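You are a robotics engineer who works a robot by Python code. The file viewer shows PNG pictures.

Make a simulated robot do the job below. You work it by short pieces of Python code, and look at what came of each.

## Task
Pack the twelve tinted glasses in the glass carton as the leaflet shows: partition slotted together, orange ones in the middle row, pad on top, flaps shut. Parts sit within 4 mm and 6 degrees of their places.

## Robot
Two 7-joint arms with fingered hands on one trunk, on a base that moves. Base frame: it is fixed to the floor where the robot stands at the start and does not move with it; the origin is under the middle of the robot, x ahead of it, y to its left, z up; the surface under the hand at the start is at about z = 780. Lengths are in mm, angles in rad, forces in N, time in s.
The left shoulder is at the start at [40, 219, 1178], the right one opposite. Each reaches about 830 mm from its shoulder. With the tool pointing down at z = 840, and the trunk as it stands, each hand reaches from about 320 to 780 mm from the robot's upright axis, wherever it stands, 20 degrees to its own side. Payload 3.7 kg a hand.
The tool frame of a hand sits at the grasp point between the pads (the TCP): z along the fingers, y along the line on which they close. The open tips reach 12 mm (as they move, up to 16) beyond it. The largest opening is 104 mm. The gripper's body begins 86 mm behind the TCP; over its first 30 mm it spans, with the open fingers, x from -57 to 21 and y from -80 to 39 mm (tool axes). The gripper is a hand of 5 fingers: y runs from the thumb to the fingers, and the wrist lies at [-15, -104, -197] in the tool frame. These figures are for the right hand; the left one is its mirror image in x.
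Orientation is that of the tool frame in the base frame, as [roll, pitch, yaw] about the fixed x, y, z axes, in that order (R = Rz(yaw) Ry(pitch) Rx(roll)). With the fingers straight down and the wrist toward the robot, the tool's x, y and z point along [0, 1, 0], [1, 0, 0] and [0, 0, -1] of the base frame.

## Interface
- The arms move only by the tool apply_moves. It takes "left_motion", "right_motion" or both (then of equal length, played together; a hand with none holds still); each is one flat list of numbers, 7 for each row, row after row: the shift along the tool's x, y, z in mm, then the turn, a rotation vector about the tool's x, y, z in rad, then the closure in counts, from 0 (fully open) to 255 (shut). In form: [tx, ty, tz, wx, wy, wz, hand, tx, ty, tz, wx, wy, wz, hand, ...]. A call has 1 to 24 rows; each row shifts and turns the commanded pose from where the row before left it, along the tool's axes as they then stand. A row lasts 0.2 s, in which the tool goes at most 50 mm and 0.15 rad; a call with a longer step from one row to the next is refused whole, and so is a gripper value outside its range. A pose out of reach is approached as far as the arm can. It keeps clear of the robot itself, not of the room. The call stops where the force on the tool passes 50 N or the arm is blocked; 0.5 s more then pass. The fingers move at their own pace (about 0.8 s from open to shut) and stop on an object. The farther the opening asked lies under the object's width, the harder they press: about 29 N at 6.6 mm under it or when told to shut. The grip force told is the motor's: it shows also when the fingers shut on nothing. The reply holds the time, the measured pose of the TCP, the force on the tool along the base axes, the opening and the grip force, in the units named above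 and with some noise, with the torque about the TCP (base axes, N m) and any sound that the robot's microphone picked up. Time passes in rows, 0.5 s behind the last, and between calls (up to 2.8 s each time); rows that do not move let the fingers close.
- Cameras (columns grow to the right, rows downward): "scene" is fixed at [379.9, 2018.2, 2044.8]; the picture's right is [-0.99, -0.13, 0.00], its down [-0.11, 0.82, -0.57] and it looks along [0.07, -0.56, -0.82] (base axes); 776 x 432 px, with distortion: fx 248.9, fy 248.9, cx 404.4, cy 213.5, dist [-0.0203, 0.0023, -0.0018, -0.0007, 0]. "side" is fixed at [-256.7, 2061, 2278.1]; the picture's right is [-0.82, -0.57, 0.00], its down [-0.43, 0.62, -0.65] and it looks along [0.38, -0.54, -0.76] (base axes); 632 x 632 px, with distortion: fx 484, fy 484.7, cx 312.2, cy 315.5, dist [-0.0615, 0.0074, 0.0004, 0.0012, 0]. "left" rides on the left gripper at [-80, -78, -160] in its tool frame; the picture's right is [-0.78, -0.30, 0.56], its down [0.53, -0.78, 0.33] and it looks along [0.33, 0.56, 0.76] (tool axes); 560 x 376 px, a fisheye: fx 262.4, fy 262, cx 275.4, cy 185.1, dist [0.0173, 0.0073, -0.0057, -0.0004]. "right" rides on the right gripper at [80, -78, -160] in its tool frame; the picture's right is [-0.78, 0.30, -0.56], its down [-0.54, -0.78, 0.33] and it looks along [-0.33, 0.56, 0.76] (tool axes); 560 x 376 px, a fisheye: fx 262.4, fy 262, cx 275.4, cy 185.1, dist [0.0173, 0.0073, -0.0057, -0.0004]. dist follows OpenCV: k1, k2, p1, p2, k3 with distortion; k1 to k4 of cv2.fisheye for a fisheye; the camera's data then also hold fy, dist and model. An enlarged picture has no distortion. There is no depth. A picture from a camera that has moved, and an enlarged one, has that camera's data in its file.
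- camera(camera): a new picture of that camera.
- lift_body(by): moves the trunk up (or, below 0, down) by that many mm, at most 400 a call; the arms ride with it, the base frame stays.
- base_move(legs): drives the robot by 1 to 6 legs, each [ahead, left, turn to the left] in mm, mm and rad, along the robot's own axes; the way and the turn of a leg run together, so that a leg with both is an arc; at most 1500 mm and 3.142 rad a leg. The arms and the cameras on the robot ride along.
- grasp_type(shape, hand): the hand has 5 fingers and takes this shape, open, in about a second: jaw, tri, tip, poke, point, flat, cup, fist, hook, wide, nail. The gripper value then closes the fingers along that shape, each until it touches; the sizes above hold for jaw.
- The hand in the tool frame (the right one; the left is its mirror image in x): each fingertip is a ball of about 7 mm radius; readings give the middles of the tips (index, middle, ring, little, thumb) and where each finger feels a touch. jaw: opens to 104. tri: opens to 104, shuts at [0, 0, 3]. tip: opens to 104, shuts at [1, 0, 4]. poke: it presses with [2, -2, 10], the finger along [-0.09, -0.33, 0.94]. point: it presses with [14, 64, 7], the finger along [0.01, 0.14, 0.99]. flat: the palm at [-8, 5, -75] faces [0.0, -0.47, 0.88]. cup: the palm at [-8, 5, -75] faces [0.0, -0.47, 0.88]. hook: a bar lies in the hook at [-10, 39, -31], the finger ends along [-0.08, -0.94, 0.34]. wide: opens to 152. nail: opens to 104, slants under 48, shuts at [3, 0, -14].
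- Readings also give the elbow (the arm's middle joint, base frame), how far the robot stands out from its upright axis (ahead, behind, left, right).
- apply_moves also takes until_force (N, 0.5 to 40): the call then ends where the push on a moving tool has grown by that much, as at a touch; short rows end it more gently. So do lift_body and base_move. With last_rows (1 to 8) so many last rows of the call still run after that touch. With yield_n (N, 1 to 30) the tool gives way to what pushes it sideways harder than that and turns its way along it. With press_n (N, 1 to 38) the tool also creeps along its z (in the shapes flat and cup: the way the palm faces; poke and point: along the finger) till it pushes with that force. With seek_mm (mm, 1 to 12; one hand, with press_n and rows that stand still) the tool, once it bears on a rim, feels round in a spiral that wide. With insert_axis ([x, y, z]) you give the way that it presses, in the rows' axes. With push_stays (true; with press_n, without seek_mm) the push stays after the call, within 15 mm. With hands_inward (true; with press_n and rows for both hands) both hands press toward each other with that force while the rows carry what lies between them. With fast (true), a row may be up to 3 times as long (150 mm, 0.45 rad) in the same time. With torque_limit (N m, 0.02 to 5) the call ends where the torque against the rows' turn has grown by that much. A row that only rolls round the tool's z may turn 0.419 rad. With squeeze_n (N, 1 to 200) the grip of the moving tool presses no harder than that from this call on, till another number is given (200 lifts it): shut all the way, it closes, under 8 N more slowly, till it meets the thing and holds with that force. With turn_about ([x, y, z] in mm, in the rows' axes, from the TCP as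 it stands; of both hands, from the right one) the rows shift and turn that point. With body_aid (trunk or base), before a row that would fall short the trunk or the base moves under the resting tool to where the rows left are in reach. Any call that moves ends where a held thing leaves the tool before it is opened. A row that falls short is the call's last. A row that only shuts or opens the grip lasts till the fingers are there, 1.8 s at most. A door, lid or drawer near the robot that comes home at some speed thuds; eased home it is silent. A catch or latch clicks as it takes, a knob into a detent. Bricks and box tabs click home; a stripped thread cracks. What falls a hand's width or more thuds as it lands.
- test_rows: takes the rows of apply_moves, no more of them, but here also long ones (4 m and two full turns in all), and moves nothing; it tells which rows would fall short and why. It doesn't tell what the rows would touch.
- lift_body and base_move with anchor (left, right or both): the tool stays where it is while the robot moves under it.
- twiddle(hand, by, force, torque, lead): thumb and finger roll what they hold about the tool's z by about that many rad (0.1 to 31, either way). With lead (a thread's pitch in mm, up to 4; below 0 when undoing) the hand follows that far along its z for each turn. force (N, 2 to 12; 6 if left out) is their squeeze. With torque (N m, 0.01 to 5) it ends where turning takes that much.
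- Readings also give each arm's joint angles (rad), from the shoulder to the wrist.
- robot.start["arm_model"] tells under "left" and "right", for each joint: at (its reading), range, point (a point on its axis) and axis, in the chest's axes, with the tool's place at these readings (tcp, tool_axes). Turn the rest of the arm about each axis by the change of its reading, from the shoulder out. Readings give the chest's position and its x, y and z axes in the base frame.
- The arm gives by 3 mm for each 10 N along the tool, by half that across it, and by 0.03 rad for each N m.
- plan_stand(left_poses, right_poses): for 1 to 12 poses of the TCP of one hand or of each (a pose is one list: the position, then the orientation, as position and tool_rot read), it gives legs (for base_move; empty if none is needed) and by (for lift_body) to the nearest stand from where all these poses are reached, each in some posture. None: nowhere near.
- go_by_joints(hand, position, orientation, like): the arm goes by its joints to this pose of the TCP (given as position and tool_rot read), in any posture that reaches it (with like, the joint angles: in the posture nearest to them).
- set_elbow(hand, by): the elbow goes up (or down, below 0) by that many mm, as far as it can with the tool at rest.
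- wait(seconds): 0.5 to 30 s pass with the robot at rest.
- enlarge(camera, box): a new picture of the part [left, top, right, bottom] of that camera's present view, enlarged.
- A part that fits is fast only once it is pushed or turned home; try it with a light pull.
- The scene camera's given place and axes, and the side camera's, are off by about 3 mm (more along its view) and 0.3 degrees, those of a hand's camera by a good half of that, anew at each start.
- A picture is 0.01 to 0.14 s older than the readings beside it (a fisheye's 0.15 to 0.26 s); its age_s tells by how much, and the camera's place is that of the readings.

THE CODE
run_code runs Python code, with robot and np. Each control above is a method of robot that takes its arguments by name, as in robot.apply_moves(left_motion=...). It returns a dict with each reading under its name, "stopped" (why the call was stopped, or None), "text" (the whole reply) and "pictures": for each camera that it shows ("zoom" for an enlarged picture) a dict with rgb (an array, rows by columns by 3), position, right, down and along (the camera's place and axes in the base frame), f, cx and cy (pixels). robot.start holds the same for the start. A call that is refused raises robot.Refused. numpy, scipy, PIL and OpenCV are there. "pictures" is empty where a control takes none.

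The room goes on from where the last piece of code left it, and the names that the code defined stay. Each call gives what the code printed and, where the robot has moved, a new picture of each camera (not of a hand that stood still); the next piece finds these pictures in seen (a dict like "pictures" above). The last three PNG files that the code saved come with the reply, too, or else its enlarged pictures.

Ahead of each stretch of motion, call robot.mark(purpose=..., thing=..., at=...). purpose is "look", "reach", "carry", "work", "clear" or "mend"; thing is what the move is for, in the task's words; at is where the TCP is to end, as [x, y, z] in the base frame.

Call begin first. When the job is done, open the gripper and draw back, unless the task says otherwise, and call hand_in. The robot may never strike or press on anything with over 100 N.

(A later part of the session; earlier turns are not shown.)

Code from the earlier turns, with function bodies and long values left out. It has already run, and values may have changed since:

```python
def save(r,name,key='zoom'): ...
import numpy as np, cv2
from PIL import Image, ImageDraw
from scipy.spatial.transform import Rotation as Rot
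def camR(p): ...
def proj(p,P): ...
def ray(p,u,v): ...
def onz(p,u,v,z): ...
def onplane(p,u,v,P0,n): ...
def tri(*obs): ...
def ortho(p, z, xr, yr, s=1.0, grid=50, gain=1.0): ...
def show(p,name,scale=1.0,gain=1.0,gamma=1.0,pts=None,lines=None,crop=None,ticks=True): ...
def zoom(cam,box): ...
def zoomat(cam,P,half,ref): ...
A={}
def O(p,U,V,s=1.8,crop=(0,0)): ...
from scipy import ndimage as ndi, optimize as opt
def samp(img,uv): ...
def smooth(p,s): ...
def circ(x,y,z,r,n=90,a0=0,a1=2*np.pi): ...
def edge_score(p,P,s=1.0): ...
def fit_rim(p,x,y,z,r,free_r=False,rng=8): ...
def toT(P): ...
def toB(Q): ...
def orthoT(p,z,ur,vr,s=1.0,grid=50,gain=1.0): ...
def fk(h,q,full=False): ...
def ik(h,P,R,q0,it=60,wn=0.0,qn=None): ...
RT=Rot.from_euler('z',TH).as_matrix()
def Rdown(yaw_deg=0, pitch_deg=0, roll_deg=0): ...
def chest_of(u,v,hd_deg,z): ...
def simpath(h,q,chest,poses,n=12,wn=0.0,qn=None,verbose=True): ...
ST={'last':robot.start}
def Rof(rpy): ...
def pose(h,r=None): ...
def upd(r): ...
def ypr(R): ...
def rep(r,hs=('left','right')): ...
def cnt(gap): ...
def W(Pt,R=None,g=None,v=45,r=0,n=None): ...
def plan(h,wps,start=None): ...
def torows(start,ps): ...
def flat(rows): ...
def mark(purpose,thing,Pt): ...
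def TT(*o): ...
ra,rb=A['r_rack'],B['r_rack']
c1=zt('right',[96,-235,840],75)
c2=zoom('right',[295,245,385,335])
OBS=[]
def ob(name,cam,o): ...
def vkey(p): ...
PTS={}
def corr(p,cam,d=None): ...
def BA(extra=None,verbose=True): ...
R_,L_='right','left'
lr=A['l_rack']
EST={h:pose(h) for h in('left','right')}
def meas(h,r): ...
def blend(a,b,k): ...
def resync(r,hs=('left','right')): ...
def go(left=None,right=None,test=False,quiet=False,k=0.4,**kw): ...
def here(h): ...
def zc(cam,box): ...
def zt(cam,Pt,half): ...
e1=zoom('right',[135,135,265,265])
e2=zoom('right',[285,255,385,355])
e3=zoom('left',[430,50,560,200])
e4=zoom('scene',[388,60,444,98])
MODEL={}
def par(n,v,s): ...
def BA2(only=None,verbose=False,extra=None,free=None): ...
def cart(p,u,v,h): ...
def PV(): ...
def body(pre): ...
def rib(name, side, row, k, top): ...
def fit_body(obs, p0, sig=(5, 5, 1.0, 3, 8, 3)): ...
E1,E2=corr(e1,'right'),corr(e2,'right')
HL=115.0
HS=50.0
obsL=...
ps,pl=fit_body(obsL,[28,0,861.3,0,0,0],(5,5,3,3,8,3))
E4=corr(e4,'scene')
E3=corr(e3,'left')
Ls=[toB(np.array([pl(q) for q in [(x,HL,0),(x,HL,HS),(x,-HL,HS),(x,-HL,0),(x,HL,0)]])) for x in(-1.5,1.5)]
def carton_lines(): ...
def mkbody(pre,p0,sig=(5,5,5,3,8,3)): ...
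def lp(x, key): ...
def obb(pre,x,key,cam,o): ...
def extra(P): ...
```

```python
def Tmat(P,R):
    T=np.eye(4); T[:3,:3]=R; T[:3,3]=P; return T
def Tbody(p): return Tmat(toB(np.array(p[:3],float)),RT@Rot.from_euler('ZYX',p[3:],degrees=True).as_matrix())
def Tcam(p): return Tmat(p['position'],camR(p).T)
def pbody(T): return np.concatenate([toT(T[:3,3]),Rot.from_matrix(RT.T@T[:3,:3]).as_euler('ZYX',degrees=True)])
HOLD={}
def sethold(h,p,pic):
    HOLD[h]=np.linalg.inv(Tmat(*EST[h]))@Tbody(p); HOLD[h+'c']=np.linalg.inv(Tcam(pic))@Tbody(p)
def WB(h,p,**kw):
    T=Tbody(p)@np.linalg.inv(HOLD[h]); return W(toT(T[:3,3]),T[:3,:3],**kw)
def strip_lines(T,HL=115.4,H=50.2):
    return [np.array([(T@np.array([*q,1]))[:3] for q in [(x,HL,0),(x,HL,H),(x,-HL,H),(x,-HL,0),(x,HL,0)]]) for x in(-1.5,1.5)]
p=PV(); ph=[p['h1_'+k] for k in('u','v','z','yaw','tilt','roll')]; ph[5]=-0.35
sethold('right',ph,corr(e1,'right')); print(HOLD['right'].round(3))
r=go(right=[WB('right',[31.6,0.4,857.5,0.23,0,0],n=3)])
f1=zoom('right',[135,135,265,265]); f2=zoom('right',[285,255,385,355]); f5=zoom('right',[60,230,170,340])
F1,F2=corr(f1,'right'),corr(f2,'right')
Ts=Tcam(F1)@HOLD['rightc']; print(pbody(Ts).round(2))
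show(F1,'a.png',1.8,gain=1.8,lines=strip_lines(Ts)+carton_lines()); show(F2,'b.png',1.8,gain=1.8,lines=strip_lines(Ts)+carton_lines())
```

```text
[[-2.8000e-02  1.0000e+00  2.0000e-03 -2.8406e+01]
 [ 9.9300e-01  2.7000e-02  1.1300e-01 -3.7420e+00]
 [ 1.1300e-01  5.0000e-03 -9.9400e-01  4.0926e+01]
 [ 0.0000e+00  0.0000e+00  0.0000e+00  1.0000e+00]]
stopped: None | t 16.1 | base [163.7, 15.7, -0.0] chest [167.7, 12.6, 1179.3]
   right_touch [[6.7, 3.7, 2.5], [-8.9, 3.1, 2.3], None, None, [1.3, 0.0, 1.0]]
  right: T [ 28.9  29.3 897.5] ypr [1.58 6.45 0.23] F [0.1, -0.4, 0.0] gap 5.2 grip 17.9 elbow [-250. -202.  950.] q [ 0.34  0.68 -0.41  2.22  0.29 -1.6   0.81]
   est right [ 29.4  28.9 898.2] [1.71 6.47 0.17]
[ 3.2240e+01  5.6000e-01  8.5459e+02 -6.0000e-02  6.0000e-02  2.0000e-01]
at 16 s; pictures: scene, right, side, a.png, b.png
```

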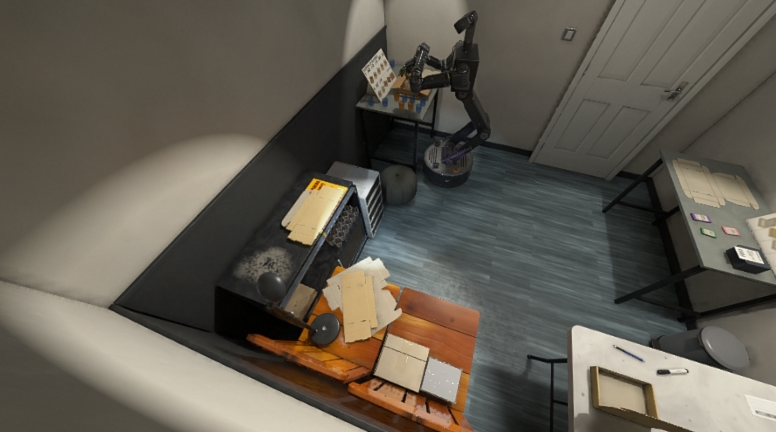

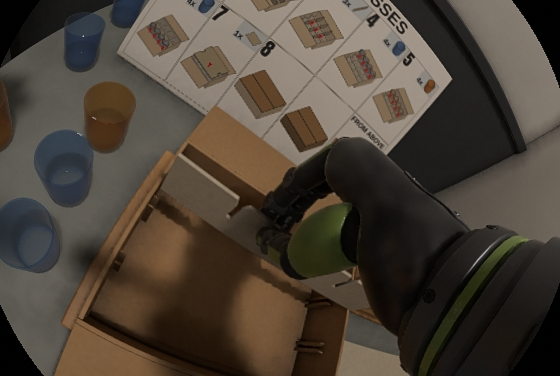

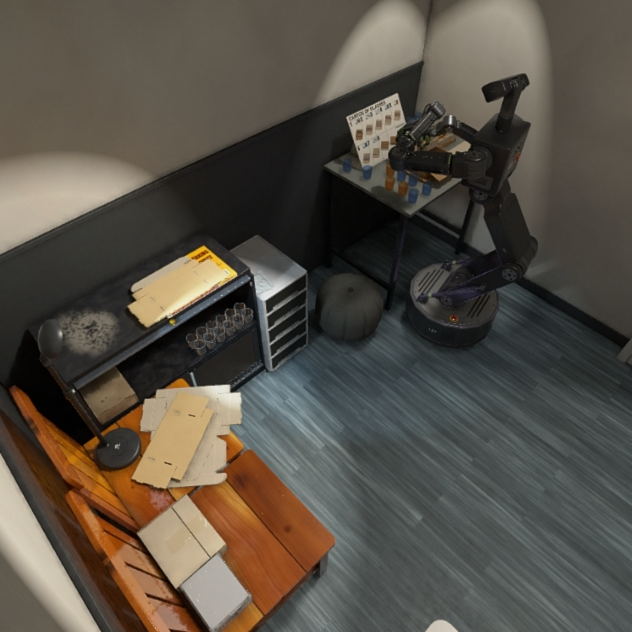

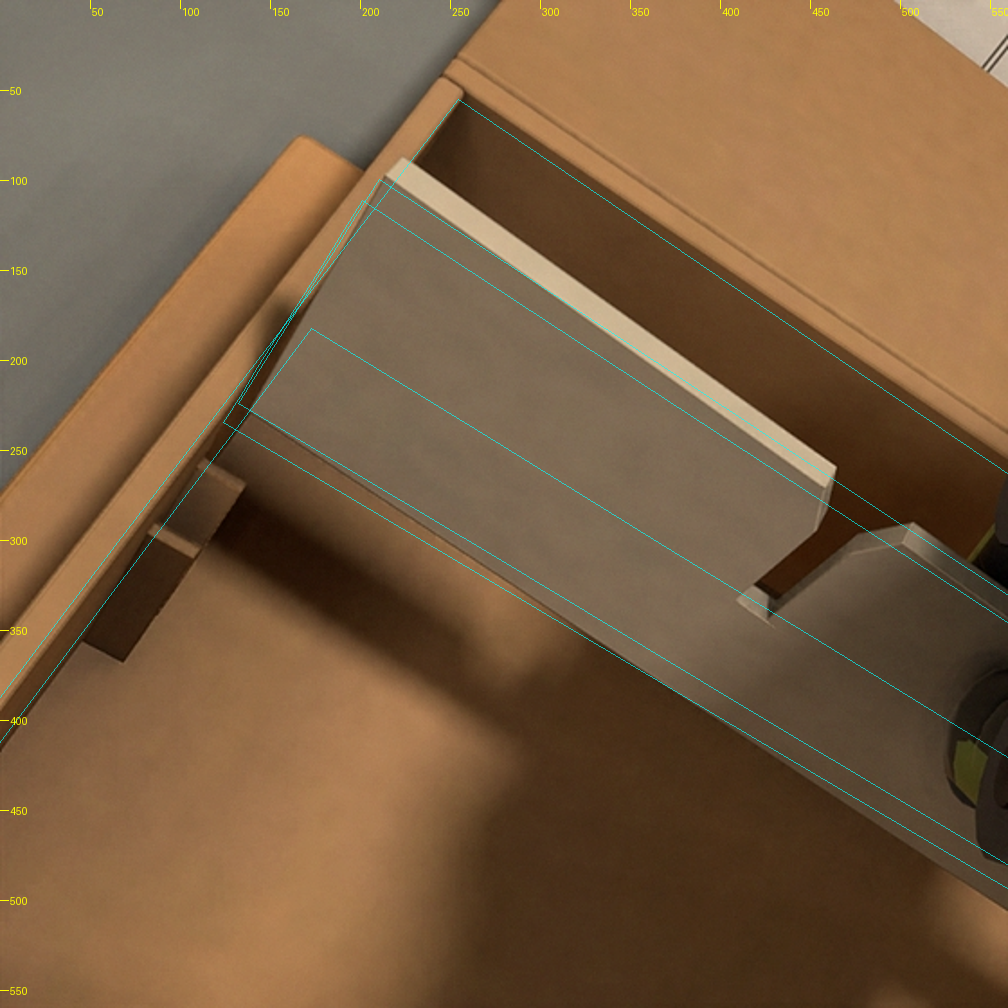

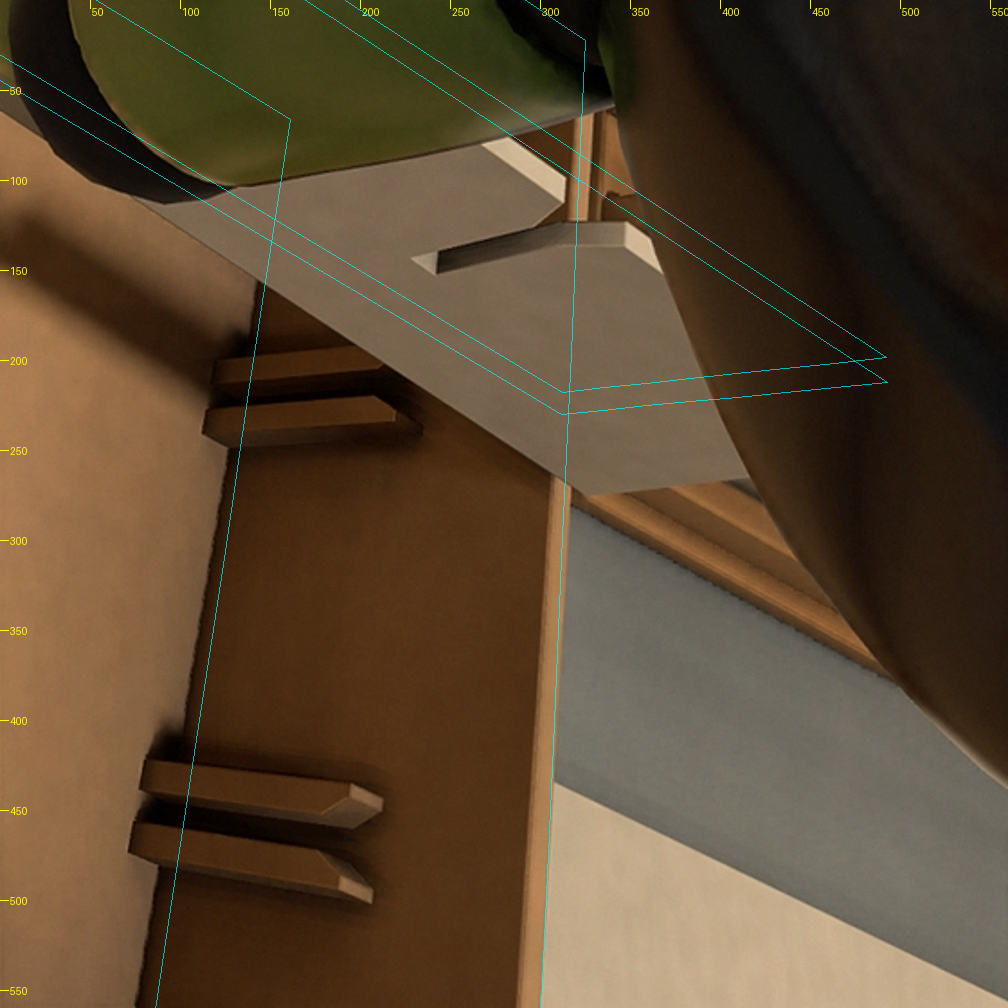

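```python
def PM(key,x): return lp(x,key)(PV())
def locate(obs,cam):
    # obs: list of (point name in MODEL/PTS, (raw pic,u,v)); fits this view's pose correction
    for n,o in obs: ob(n,cam,o)
    BA2(only={vkey(obs[0][1][0])},free='zzz')
locate([('FL',O(f1,463,93)),('LFb-2',O(f1,122,661)),('LFt-2',O(f1,193,558))]+
   [(f'RFb{k}',O(f2,*q)) for k,q in zip((2,1,-1,-2),[(216,361),(212,384),(207,408),(203,432)])]+
   [(f'RNb{k}',O(f2,*q)) for k,q in zip((2,1,-1,-2),[(145,759),(140,789),(134,821),(128,852)])]+[('RNt2',O(f2,352,783)),('RNt-2',O(f2,338,891))],'right')
F1,F2=corr(f1,'right'),corr(f2,'right')
ps2,pl=fit_body([(PM(k,x),o) for x,k,o in [(-1,'TL',O(F1,387,175)),(1,'TL',O(F1,403,157)),(-1,'BL',O(F1,250,411)),(-1,'1a',O(F1,827,488)),(1,'1a',O(F1,836,467)),(-1,'1b',O(F1,904,543)),(1,'1b',O(F1,913,522)),
   (-1,'1c',O(F1,736,599)),(-1,'BR',O(F2,591,495)),(-1,'3c',O(F2,411,258)),(-1,'3d',O(F2,437,274)),(-1,'3a',O(F2,564,203)),(1,'3a',O(F2,565,178)),(-1,'3b',O(F2,626,247)),(1,'3b',O(F2,627,222))]],[31,0,857,0,0,0],(5,5,3,5,8,5))
for q in [(0,115.4,0),(0,-115.4,0)]: print(q,pl(q).round(1))
print(ST['last']['right_fingertips'], ST['last']['right_torque'])
g2=zoom('right',[285,255,385,355]); print(np.abs(g2['rgb'].astype(int)-f2['rgb']).mean(), g2['position'],f2['position'])
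g4=zoom('scene',[392,68,420,90]); show(corr(g4,'scene'),'a.png',1.5,gain=1.4,lines=strip_lines(Tbody(ps2))+carton_lines())
```

```text
LFt-2    [ 25.2 110.8 829.5] res [3.6]
  RNt-2    [ -32.7 -110.2  829.5] res [3.9]
  RNt2     [ -20.8 -110.2  829.5] res [2.6]
  view corr [ 1.   0.5 -4.1] [-5.1 -0.7  0.4]
pose [ 25.06  -0.88 858.31  -4.11   1.84  -1.7 ] sd [0.15 0.1  0.14 0.07 0.18 0.08] res [1.1 0.6 0.9 1.2 0.4 0.6 0.8 1.4 1.9 1.1 0.5 0.4 0.5 0.2 0.3]
(0, 115.4, 0) [ 33.2 114.2 854.9]
(0, -115.4, 0) [  16.9 -115.9  861.7]
[[7.3, 8.8, 4.2], [-8.9, 6.8, 3.3], [-25.4, -3.8, -66.0], [-36.6, -4.3, -70.7], [0.8, -4.8, 0.5]] [0.01, 0.0, 0.0]
8.381451955782312 [ 546.3 -134.  1047.8] [ 546.3 -134.  1047.8]
at 16 s; pictures: a.png
```

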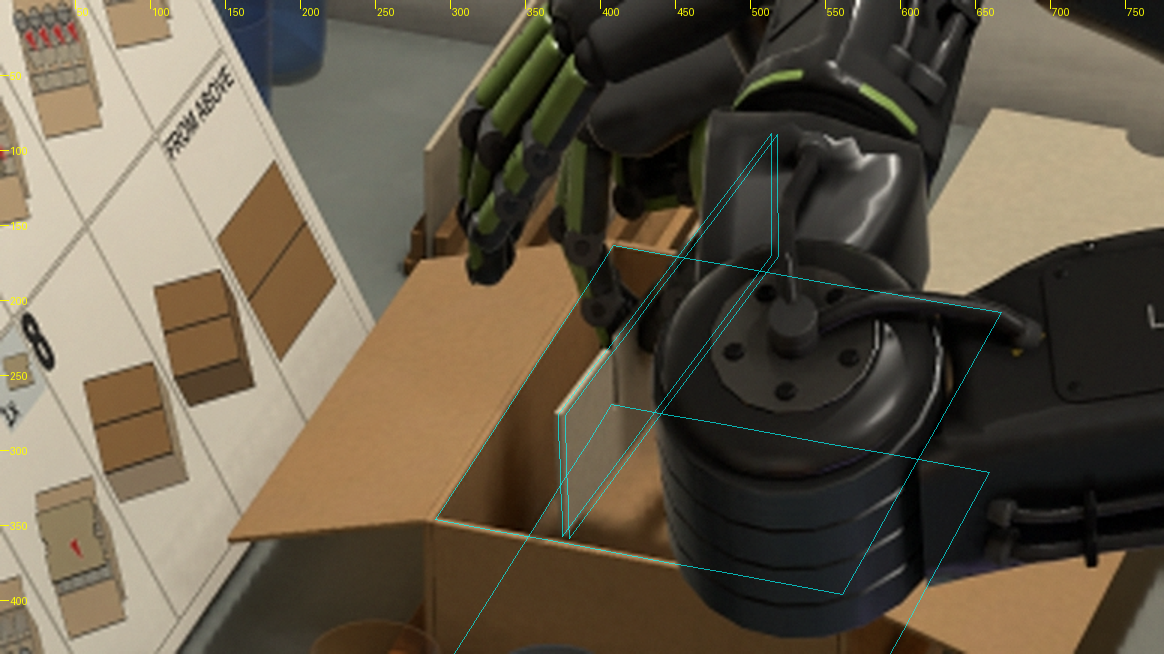

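```python
r=upd(robot.wait(seconds=0.5)); rep(r,('right',)); print(r['right_fingertips'], r['right_torque'])
g1=zoom('right',[135,135,265,265]); g2=zoom('right',[285,255,385,355])
G1,G2=corr(g1,'right'),corr(g2,'right')
Ts=Tcam(G1)@np.linalg.inv(Tcam(F1))@Tbody(ps2); print(pbody(Ts).round(2))
show(G1,'a.png',1.8,gain=1.8,lines=strip_lines(Ts)+carton_lines()); show(G2,'b.png',1.8,gain=1.8,lines=strip_lines(Ts)+carton_lines())
g3=zoom('right',[240,185,320,265]); show(g3,'c.png',1.5,gain=2.5)
```

```text
stopped: None | t 16.6 | base [163.7, 15.7, -0.0] chest [167.9, 12.7, 1179.3]
   left_mean force [0.24, -0.19, -0.14]
   right_mean force [0.16, -0.34, 0.08]
   right_touch [[7.0, 3.6, 3.0], [-8.4, 3.2, 2.3], None, None, [1.5, -0.3, 0.4]]
  right: T [ 28.9  29.4 897.4] ypr [1.57 6.28 0.35] F [0.4, -0.1, -0.2] gap 5.2 grip 17.6 elbow [-250. -202.  950.] q [ 0.34  0.68 -0.41  2.22  0.29 -1.6   0.81]
[[7.3, 8.8, 4.2], [-8.9, 6.8, 3.3], [-25.4, -3.8, -66.0], [-36.6, -4.3, -70.7], [0.8, -4.8, 0.5]] [0.01, -0.02, 0.01]
[ 2.9050e+01 -5.5000e-01  8.5524e+02 -3.9900e+00  1.6300e+00 -1.6300e+00]
at 17 s; pictures: scene, side, a.png, b.png, c.png
```

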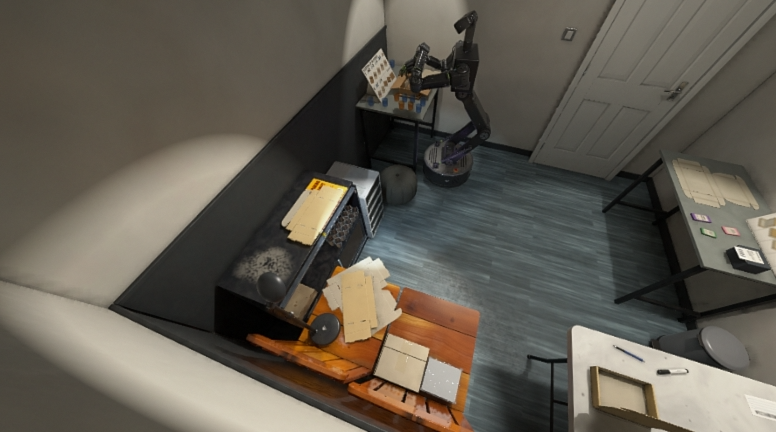

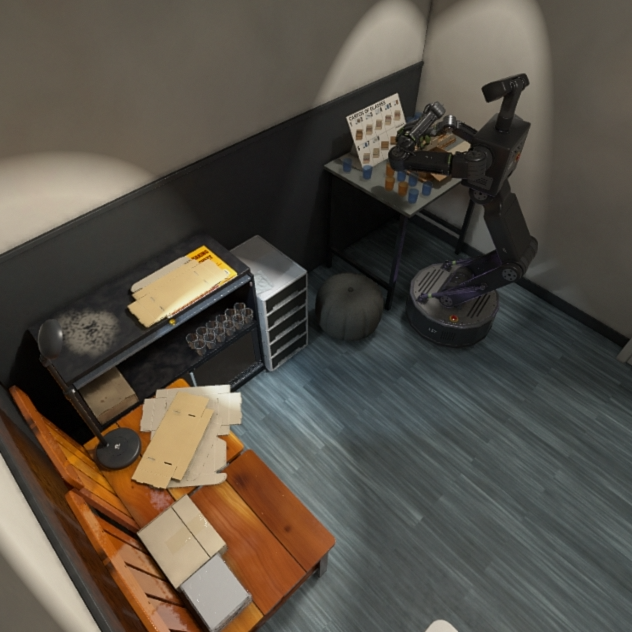

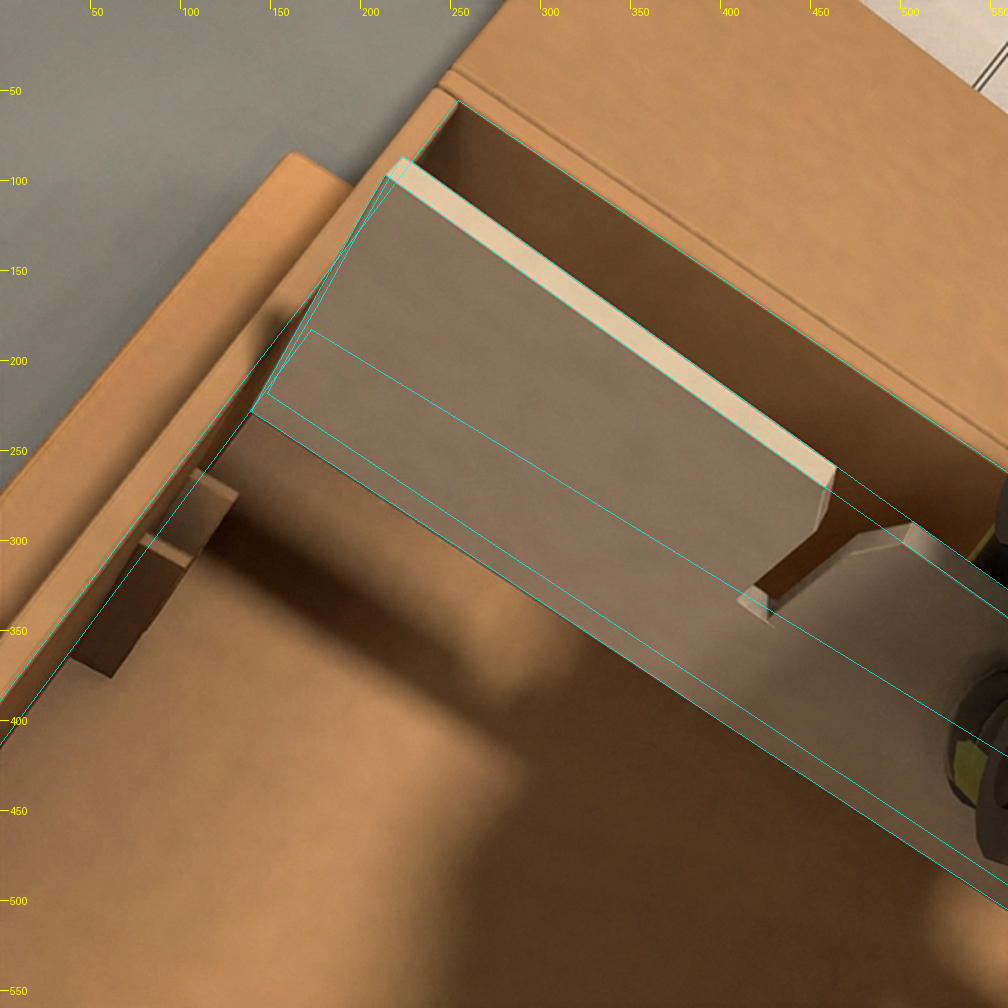

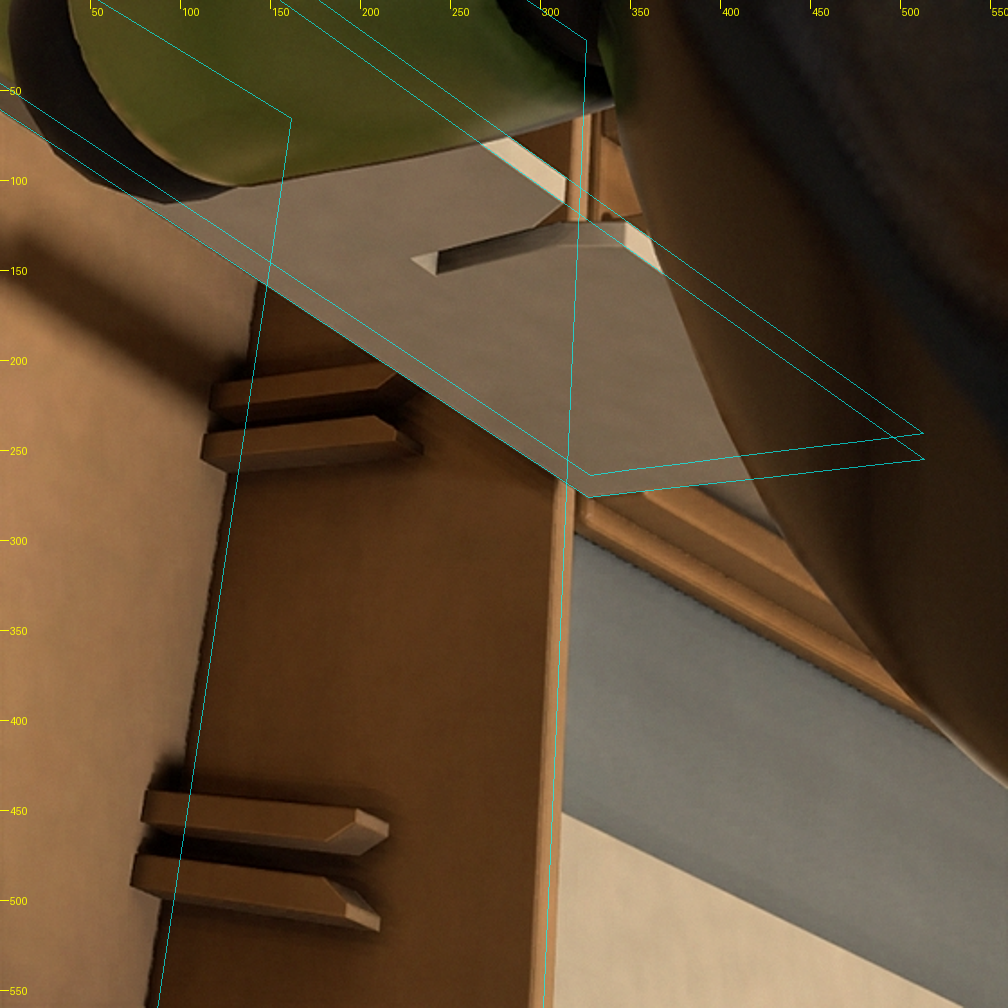

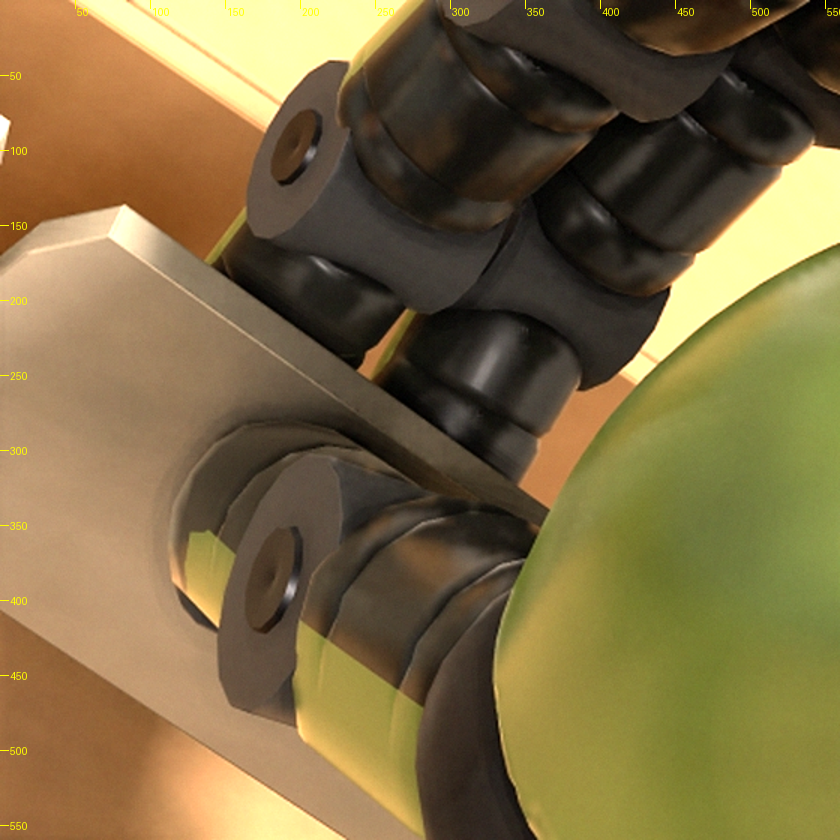

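```python
def gray(p): 
    g=cv2.cvtColor(p['rgb'],cv2.COLOR_RGB2GRAY).astype(np.float32); g=np.log(g+6); return cv2.GaussianBlur(g,(0,0),0.8)
def track(o,pnew,guess=None,w=12,s=22):
    p,u,v=o; g0,g1=gray(p),gray(pnew); gu,gv=guess if guess is not None else (u,v)
    t=cv2.getRectSubPix(g0,(2*w+1,2*w+1),(float(u),float(v))); im=cv2.getRectSubPix(g1,(2*(w+s)+1,)*2,(float(gu),float(gv)))
    m=cv2.matchTemplate(im,t,cv2.TM_CCOEFF_NORMED); m2=cv2.resize(m,None,fx=5,fy=5,interpolation=cv2.INTER_CUBIC)
    j,i=np.unravel_index(m2.argmax(),m2.shape); return (pnew,gu+(i+.5)/5-.5-s,gv+(j+.5)/5-.5-s),m.max()
def relocate(pairs,cam):
    obs=[]
    for old,new in pairs:
        for n,c,o in list(OBS):
            if o[0] is old and n in PTS and not n.startswith(('h1_','r1_')):
                g=proj(corr(new,cam),toB(PTS[n]))[0]
                if not(15<g[0]<545 and 15<g[1]<545): continue
                q,sc=track(o,new,g,s=10)
                if sc>0.85: obs.append((n,q))
    print(len(obs),'points',[n for n,_ in obs]); locate(obs,cam)
relocate([(f1,g1),(f2,g2)],'right')
G1,G2=corr(g1,'right'),corr(g2,'right')
ps3=pbody(Tcam(G1)@np.linalg.inv(Tcam(F1))@Tbody(ps2)); print(ps3.round(2))
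EST['right']=blend(EST['right'],meas('right',r),0.4)
sethold('right',ps3,G1)
r=go(right=[WB('right',[31.6,0.4,859,0.23,0,0],n=3),W(here('right'),n=2)][:1]+[WB('right',[31.6,0.4,859,0.23,0,0],n=2)])
h1=zoom('right',[135,135,265,265]); h2=zoom('right',[285,255,385,355])
relocate([(g1,h1),(g2,h2)],'right')
H1,H2=corr(h1,'right'),corr(h2,'right')
Ts=Tcam(H1)@HOLD['rightc']; print(pbody(Ts).round(2))
show(H1,'a.png',1.5,gain=1.8,lines=strip_lines(Ts)+carton_lines()); show(H2,'b.png',1.5,gain=1.8,lines=strip_lines(Ts)+carton_lines())
```

```text
13 points ['FL', 'LFb-2', 'LFt-2', 'RFb2', 'RFb1', 'RFb-1', 'RFb-2', 'RNb2', 'RNb1', 'RNb-1', 'RNb-2', 'RNt2', 'RNt-2']

  view corr [ 0.9 -0.4 -1.9] [-0.9  0.1 -1.3]
[ 2.8170e+01 -6.6000e-01  8.5723e+02 -3.9800e+00  1.6900e+00 -1.7000e+00]
stopped: None | t 17.7 | base [163.7, 15.7, -0.0] chest [167.8, 12.6, 1179.3]
   left_mean force [-0.12, 0.01, -0.3]
   right_mean force [0.15, -0.2, 0.34]
   right_touch [[8.2, 4.0, 2.5], [-8.2, 2.7, 1.6], None, None, [1.1, -0.2, 2.2]]
  right: T [ 30.6  29.4 901.5] ypr [5.57 8.28 1.51] F [0.6, 0.2, -0.8] gap 5.5 grip 18.4 elbow [-257. -210.  953.] q [ 0.3   0.72 -0.37  2.24  0.34 -1.5   0.77]
   est right [ 29.8  29.1 900.9] [5.61 8.25 1.67]
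8 points ['FL', 'LFb-2', 'RFb1', 'RFb-1', 'RFb-2', 'RNb2', 'RNb1', 'RNt2']

  view corr [ 0.   0.2 -1.6] [-1.7 -0.4  2.4]
[ 3.2110e+01 -1.0000e-02  8.5909e+02  2.1000e-01 -1.3000e-01 -2.2000e-01]
at 18 s; pictures: scene, right, side, a.png, b.png
```

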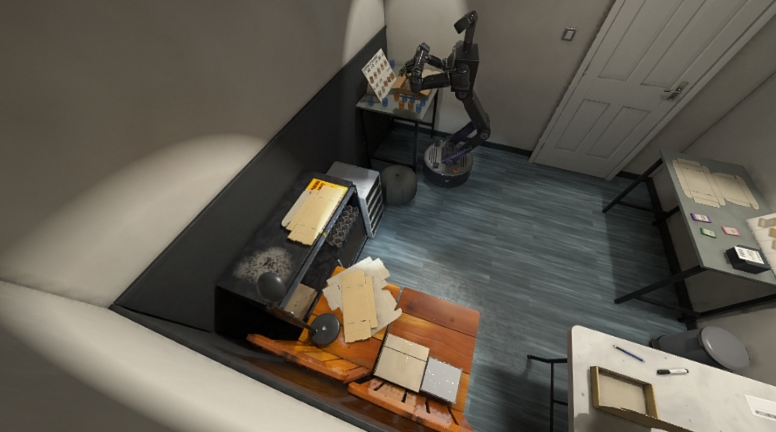

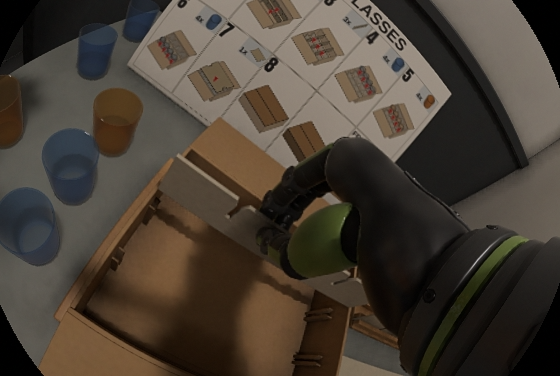

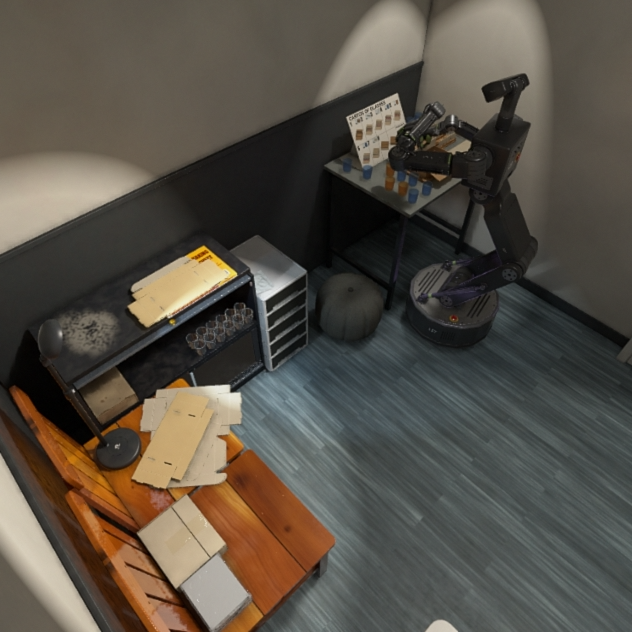

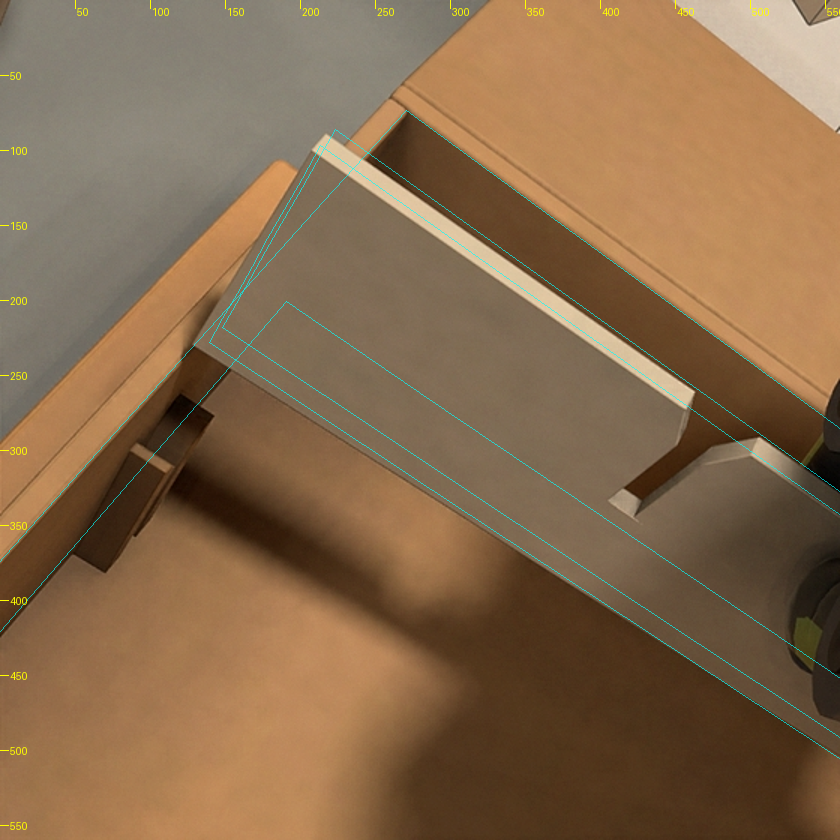

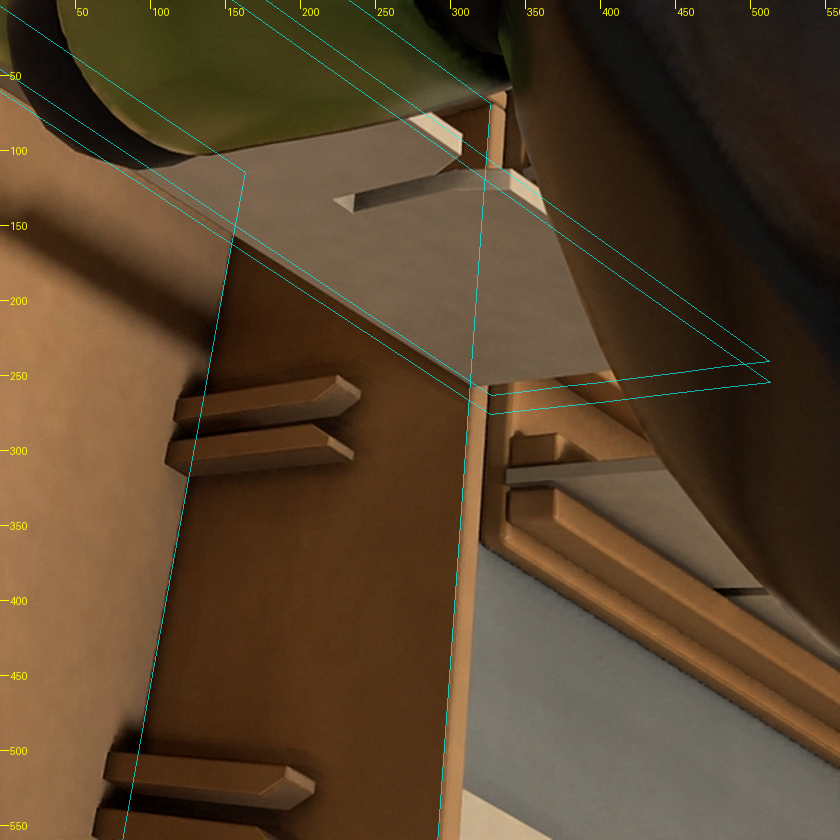

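```python
SP=[(-1,'TL',0,(387,175)),(1,'TL',0,(403,157)),(-1,'BL',0,(250,411)),(-1,'1a',0,(827,488)),(1,'1a',0,(836,467)),(-1,'1b',0,(904,543)),(1,'1b',0,(913,522)),
   (-1,'1c',0,(736,599)),(-1,'BR',1,(591,495)),(-1,'3c',1,(411,258)),(-1,'3d',1,(437,274)),(-1,'3a',1,(564,203)),(1,'3a',1,(565,178)),(-1,'3b',1,(626,247)),(1,'3b',1,(627,222))]
def edge_fit(pics,segs,p0,sig=(3,3,2,2,4,2),rng=(14,7,3),show_res=True):
    # segs: list of (model a, model b, polarity: +1 if the left-hand normal side is brighter, 0 any)
    p=np.array(p0,float); p0=p.copy(); sig=np.array(sig,float)
    def pl(p,Q): return toB(p[:3]+Rot.from_euler('ZYX',p[3:],degrees=True).apply(Q))
    for w in rng:
        M=[]
        for k,pic in enumerate(pics):
            g=gray(pic); h_,w_=g.shape
            for a,b,pol in segs:
                a=np.array(a,float); b=np.array(b,float); n=max(3,int(np.linalg.norm(b-a)/2.5)); Q=a+(b-a)*np.linspace(.08,.92,n)[:,None]
                uv=proj(pic,pl(p,Q)); t=proj(pic,pl(p,Q+(b-a)*1e-3))-uv; t/=np.linalg.norm(t,axis=1)[:,None]; nr=np.stack([t[:,1],-t[:,0]],1)
                ok=(uv[:,0]>w+2)&(uv[:,0]<w_-w-3)&(uv[:,1]>w+2)&(uv[:,1]<h_-w-3)
                s=np.arange(-w,w+.01,.25)
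                for i in np.where(ok)[0]:
                    pr=ndi.map_coordinates(g,[uv[i,1]+s*nr[i,1],uv[i,0]+s*nr[i,0]],order=1); d=np.gradient(pr)*4; d=d*pol if pol else np.abs(d)
                    j=d.argmax()
                    if d[j]>0.025 and 0<j<len(s)-1: M.append((k,Q[i],uv[i]+s[j]*nr[i],nr[i],pic['f']))
        ks=np.array([m[0] for m in M]); Qs=np.array([m[1] for m in M]); U=np.array([m[2] for m in M]); N=np.array([m[3] for m in M])
        def res(p):
            X=pl(p,Qs); uv=np.zeros_like(U)
            for k,pic in enumerate(pics):
                if (ks==k).any(): uv[ks==k]=proj(pic,X[ks==k])
            e=((uv-U)*N).sum(1); c=0.7
            return np.concatenate([np.sign(e)*c*np.sqrt(np.log1p((e/c)**2))/0.8,(p-p0)/sig])
        sol=opt.least_squares(res,p); p=sol.x
    sd=np.sqrt(np.diag(np.linalg.inv(sol.jac.T@sol.jac)))
    if show_res: print('edge fit',p.round(2),'sd',sd.round(2),'n',len(M),'inl',int((np.abs(sol.fun[:-6])<0.8).sum()))
    return p
def strip_track(ref,new,p0):
    obs=[]
    for x,k,i,q in SP:
        o,sc=track(O(ref[i],*q),new[i],w=9,s=25)
        if sc>0.8: obs.append((PM(k,x),o))
    print(len(obs),end=' '); return fit_body(obs,p0,(5,5,3,5,8,5))[0]
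ps4=strip_track((f1,f2),(H1,H2),pbody(Ts))
HLv,Hv=115.38,50.17
def long_segs():
    S=[]
    for y0,y1 in [(HLv,63.7),(-20,-53.7),(-63.7,-75)]:
        S+=[((-1.5,y0,Hv),(-1.5,y1,Hv),1),((1.5,y0,Hv),(1.5,y1,Hv),0)]
    S+=[((-1.5,HLv,0),(-1.5,20,0),0),((-1.5,-45,0),(-1.5,-HLv,0),0),((-1.5,HLv,0),(-1.5,HLv,Hv),0),((-1.5,-HLv,0),(-1.5,-HLv,25),0)]
    S+=[((-1.5,60.74,24.4),(-1.5,60.74,43),0),((-1.5,-56.74,24.4),(-1.5,-56.74,43),0),((-1.5,-60.74,24.4),(-1.5,-60.74,43),0)]
    return S
ps4e=edge_fit([H1,H2],long_segs(),ps4,rng=(3,2))
```

```text
13 pose [ 3.6540e+01  4.7000e-01  8.5709e+02  1.1300e+00 -3.7400e+00  8.2000e-01] sd [0.16 0.09 0.16 0.06 0.19 0.08] res [ 6.7 21.6 13.6  2.2  3.4  2.5  2.   9.5  6.4  4.4  4.5  5.9  6.4]
edge fit [ 3.3320e+01  1.3600e+00  8.5875e+02  1.7500e+00 -9.2000e-01  8.2000e-01] sd [0.18 0.05 0.15 0.06 0.28 0.08] n 97 inl 96
at 18 s; pictures: none, as the robot has not moved
```

```python
def look_long(p0=None,prev=None,draw=True):
    a=zoom('right',[135,135,265,265]); b=zoom('right',[285,255,385,355]); c=zoom('right',[60,230,170,340])
    pics=[corr(x,'right') for x in (a,b,c)]
    pics=loc_carton(pics)
    p0=pbody(Tcam(pics[0])@HOLD['rightc']) if p0 is None else p0
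    p=edge_fit(pics[:2],long_segs(),p0)
    if draw:
        I=[show(x,None,1.2,gain=1.8,lines=strip_lines(Tbody(p))+carton_lines(),ticks=False) for x in pics[:2]]
        J=Image.new('RGB',(I[0].width*2,I[0].height)); J.paste(I[0],(0,0)); J.paste(I[1],(I[0].width,0)); J.save('a.png')
    sethold('right',p,pics[0]); return p,pics
def carton_segs(rows=(-1,1)):
    p=PV(); a,b,H,g=p['c_a'],p['c_b'],p['c_H'],p['c_g']; S=[]
    C=[(a,b,H),(a,-b,H),(-a,-b,H),(-a,b,H)]
    for i in range(4): S.append((C[i],C[(i+1)%4],1))
    S.append(((a,-b,0),(-a,-b,0),0))
    y=b-p['c_rd']
    for r_ in rows:
        for sg in(-1,1): S.append(((r_*g+sg*p['c_r2'],-y,0),(r_*g+sg*p['c_r2'],-y,p['c_rh']),0))
        S.append(((r_*g-p['c_r2'],y,0),(r_*g-p['c_r2'],y,p['c_rh']),0)); S.append(((r_*g-p['c_r2'],b,0),(r_*g-p['c_r2'],y,0),0))
    return S
def loc_carton(pics,segs=None,rng=(8,4,2)):
    p=PV(); pc=[p['c_u'],p['c_v'],p['c_z'],p['c_yaw'],0,0]
    q=edge_fit(pics,segs or carton_segs(),pc,sig=(1.2,1.2,1.0,.15,.15,.15),rng=rng)
    D=Tbody(pc)@np.linalg.inv(Tbody(q)); out=[]
    for x in pics:
        y=dict(x); T=D@Tcam(x); y['position']=T[:3,3]; y['right'],y['down'],y['along']=T[:3,:3].T; out.append(y)
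    return out
tst=loc_carton([H1,H2]); print(edge_fit(tst,long_segs(),pbody(Ts)).round(2))
sethold('right',ps4e,H1)
tg=lambda z,u=31.6,v=0.4:[u,v,z,0.23,0,0]
r=go(right=[WB('right',tg(858),n=2),WB('right',tg(849),n=3),WB('right',tg(849),n=2)],until_force=3)
p,pics=look_long()
```

```text
edge fit [ 2.2500e+00  2.7000e-01  7.8579e+02  2.8000e-01 -4.0000e-02  1.7000e-01] sd [0.07 0.03 0.08 0.04 0.08 0.04] n 184 inl 167
edge fit [ 3.2800e+01  1.6600e+00  8.5867e+02  1.8600e+00 -2.0000e-01  8.1000e-01] sd [0.06 0.04 0.09 0.04 0.05 0.06] n 169 inl 156
[ 3.2800e+01  1.6600e+00  8.5867e+02  1.8600e+00 -2.0000e-01  8.1000e-01]
stopped: None | t 19.3 | base [163.7, 15.7, -0.0] chest [167.8, 12.6, 1179.3]
   left_mean force [0.22, 0.16, -0.02]
   right_mean force [-0.06, -0.26, -0.24]
   right_touch [[8.0, 3.5, 2.9], [-8.4, 3.4, 2.1], None, None, [1.2, 0.8, 2.2]]
  right: T [ 29.8  29.8 890.4] ypr [4.42 7.48 0.87] F [-0.2, 1.5, 1.1] gap 5.5 grip 17.5 elbow [-261. -209.  952.] q [ 0.3   0.71 -0.39  2.22  0.31 -1.51  0.78]
   est right [ 29.6  29.2 890.6] [4.28 7.36 0.9 ]
edge fit [ 3.4000e+00 -4.3000e-01  7.8473e+02  2.7000e-01  4.0000e-02  2.1000e-01] sd [0.04 0.03 0.06 0.01 0.05 0.03] n 277 inl 248
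edge fit [3.1670e+01 7.7000e-01 8.4942e+02 6.6000e-01 4.6000e-01 3.0000e-02] sd [0.06 0.04 0.1  0.04 0.05 0.06] n 167 inl 145
at 19 s; pictures: scene, right, side, a.png
```

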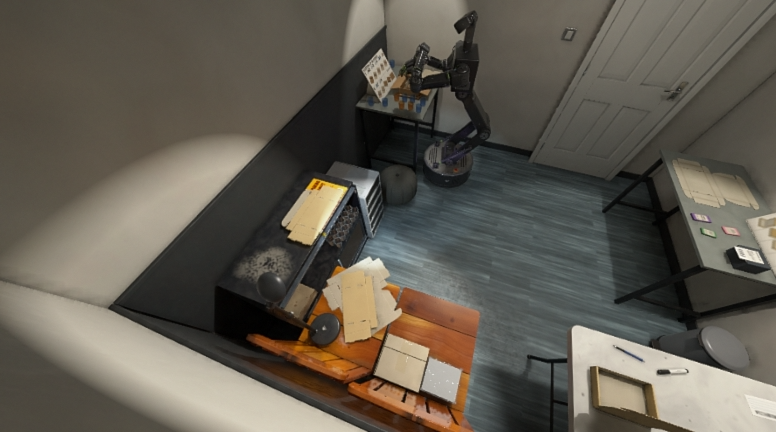

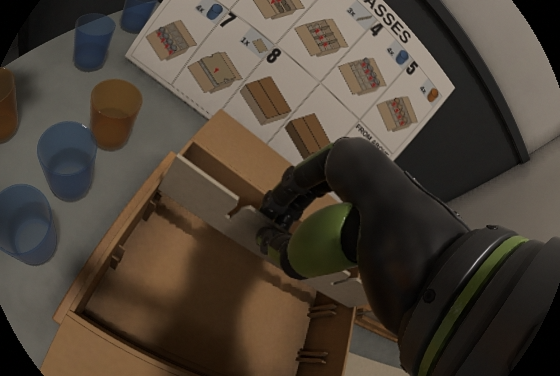

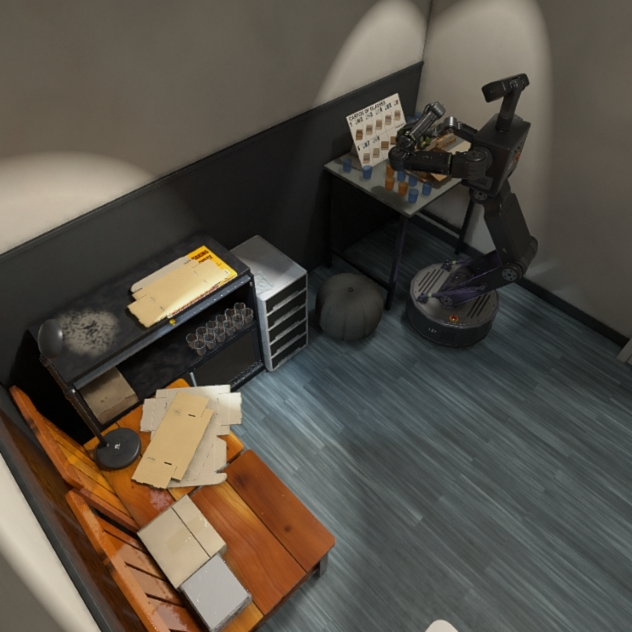

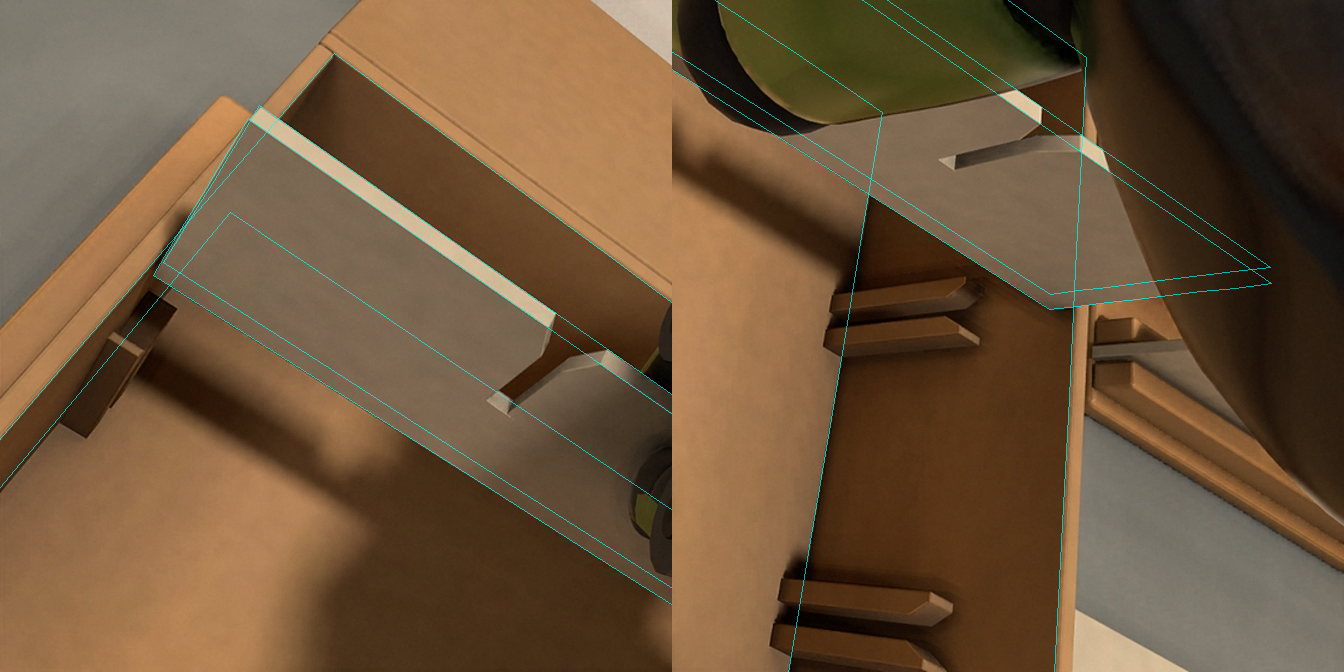

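```python
r=go(right=[WB('right',tg(834),v=5),WB('right',tg(819),v=3.5),WB('right',tg(819),n=1)],until_force=3)
p,pics=look_long()
```

```text
stopped: None | t 21.6 | base [163.7, 15.7, -0.0] chest [167.8, 12.6, 1179.3]
   right_touch [[7.8, 4.0, 3.3], [-7.9, 3.8, 1.5], None, None, [1.3, 0.3, 0.2]]
  right: T [ 28.8  29.8 859.4] ypr [3.88 7.37 1.04] F [0.5, 0.1, 0.5] gap 5.5 grip 18.1 elbow [-273. -209.  942.] q [ 0.23  0.7  -0.41  2.17  0.25 -1.42  0.79]
   est right [ 29.2  29.3 859.9] [3.87 7.64 0.92]
edge fit [3.3800e+00 2.9000e-01 7.8462e+02 4.2000e-01 8.0000e-02 2.5000e-01] sd [0.05 0.03 0.06 0.01 0.06 0.03] n 228 inl 191
edge fit [ 3.1510e+01  9.9000e-01  8.1915e+02  1.2000e-01 -8.3000e-01  4.4000e-01] sd [0.06 0.04 0.1  0.04 0.06 0.07] n 171 inl 154
at 22 s; pictures: scene, right, side, a.png
```

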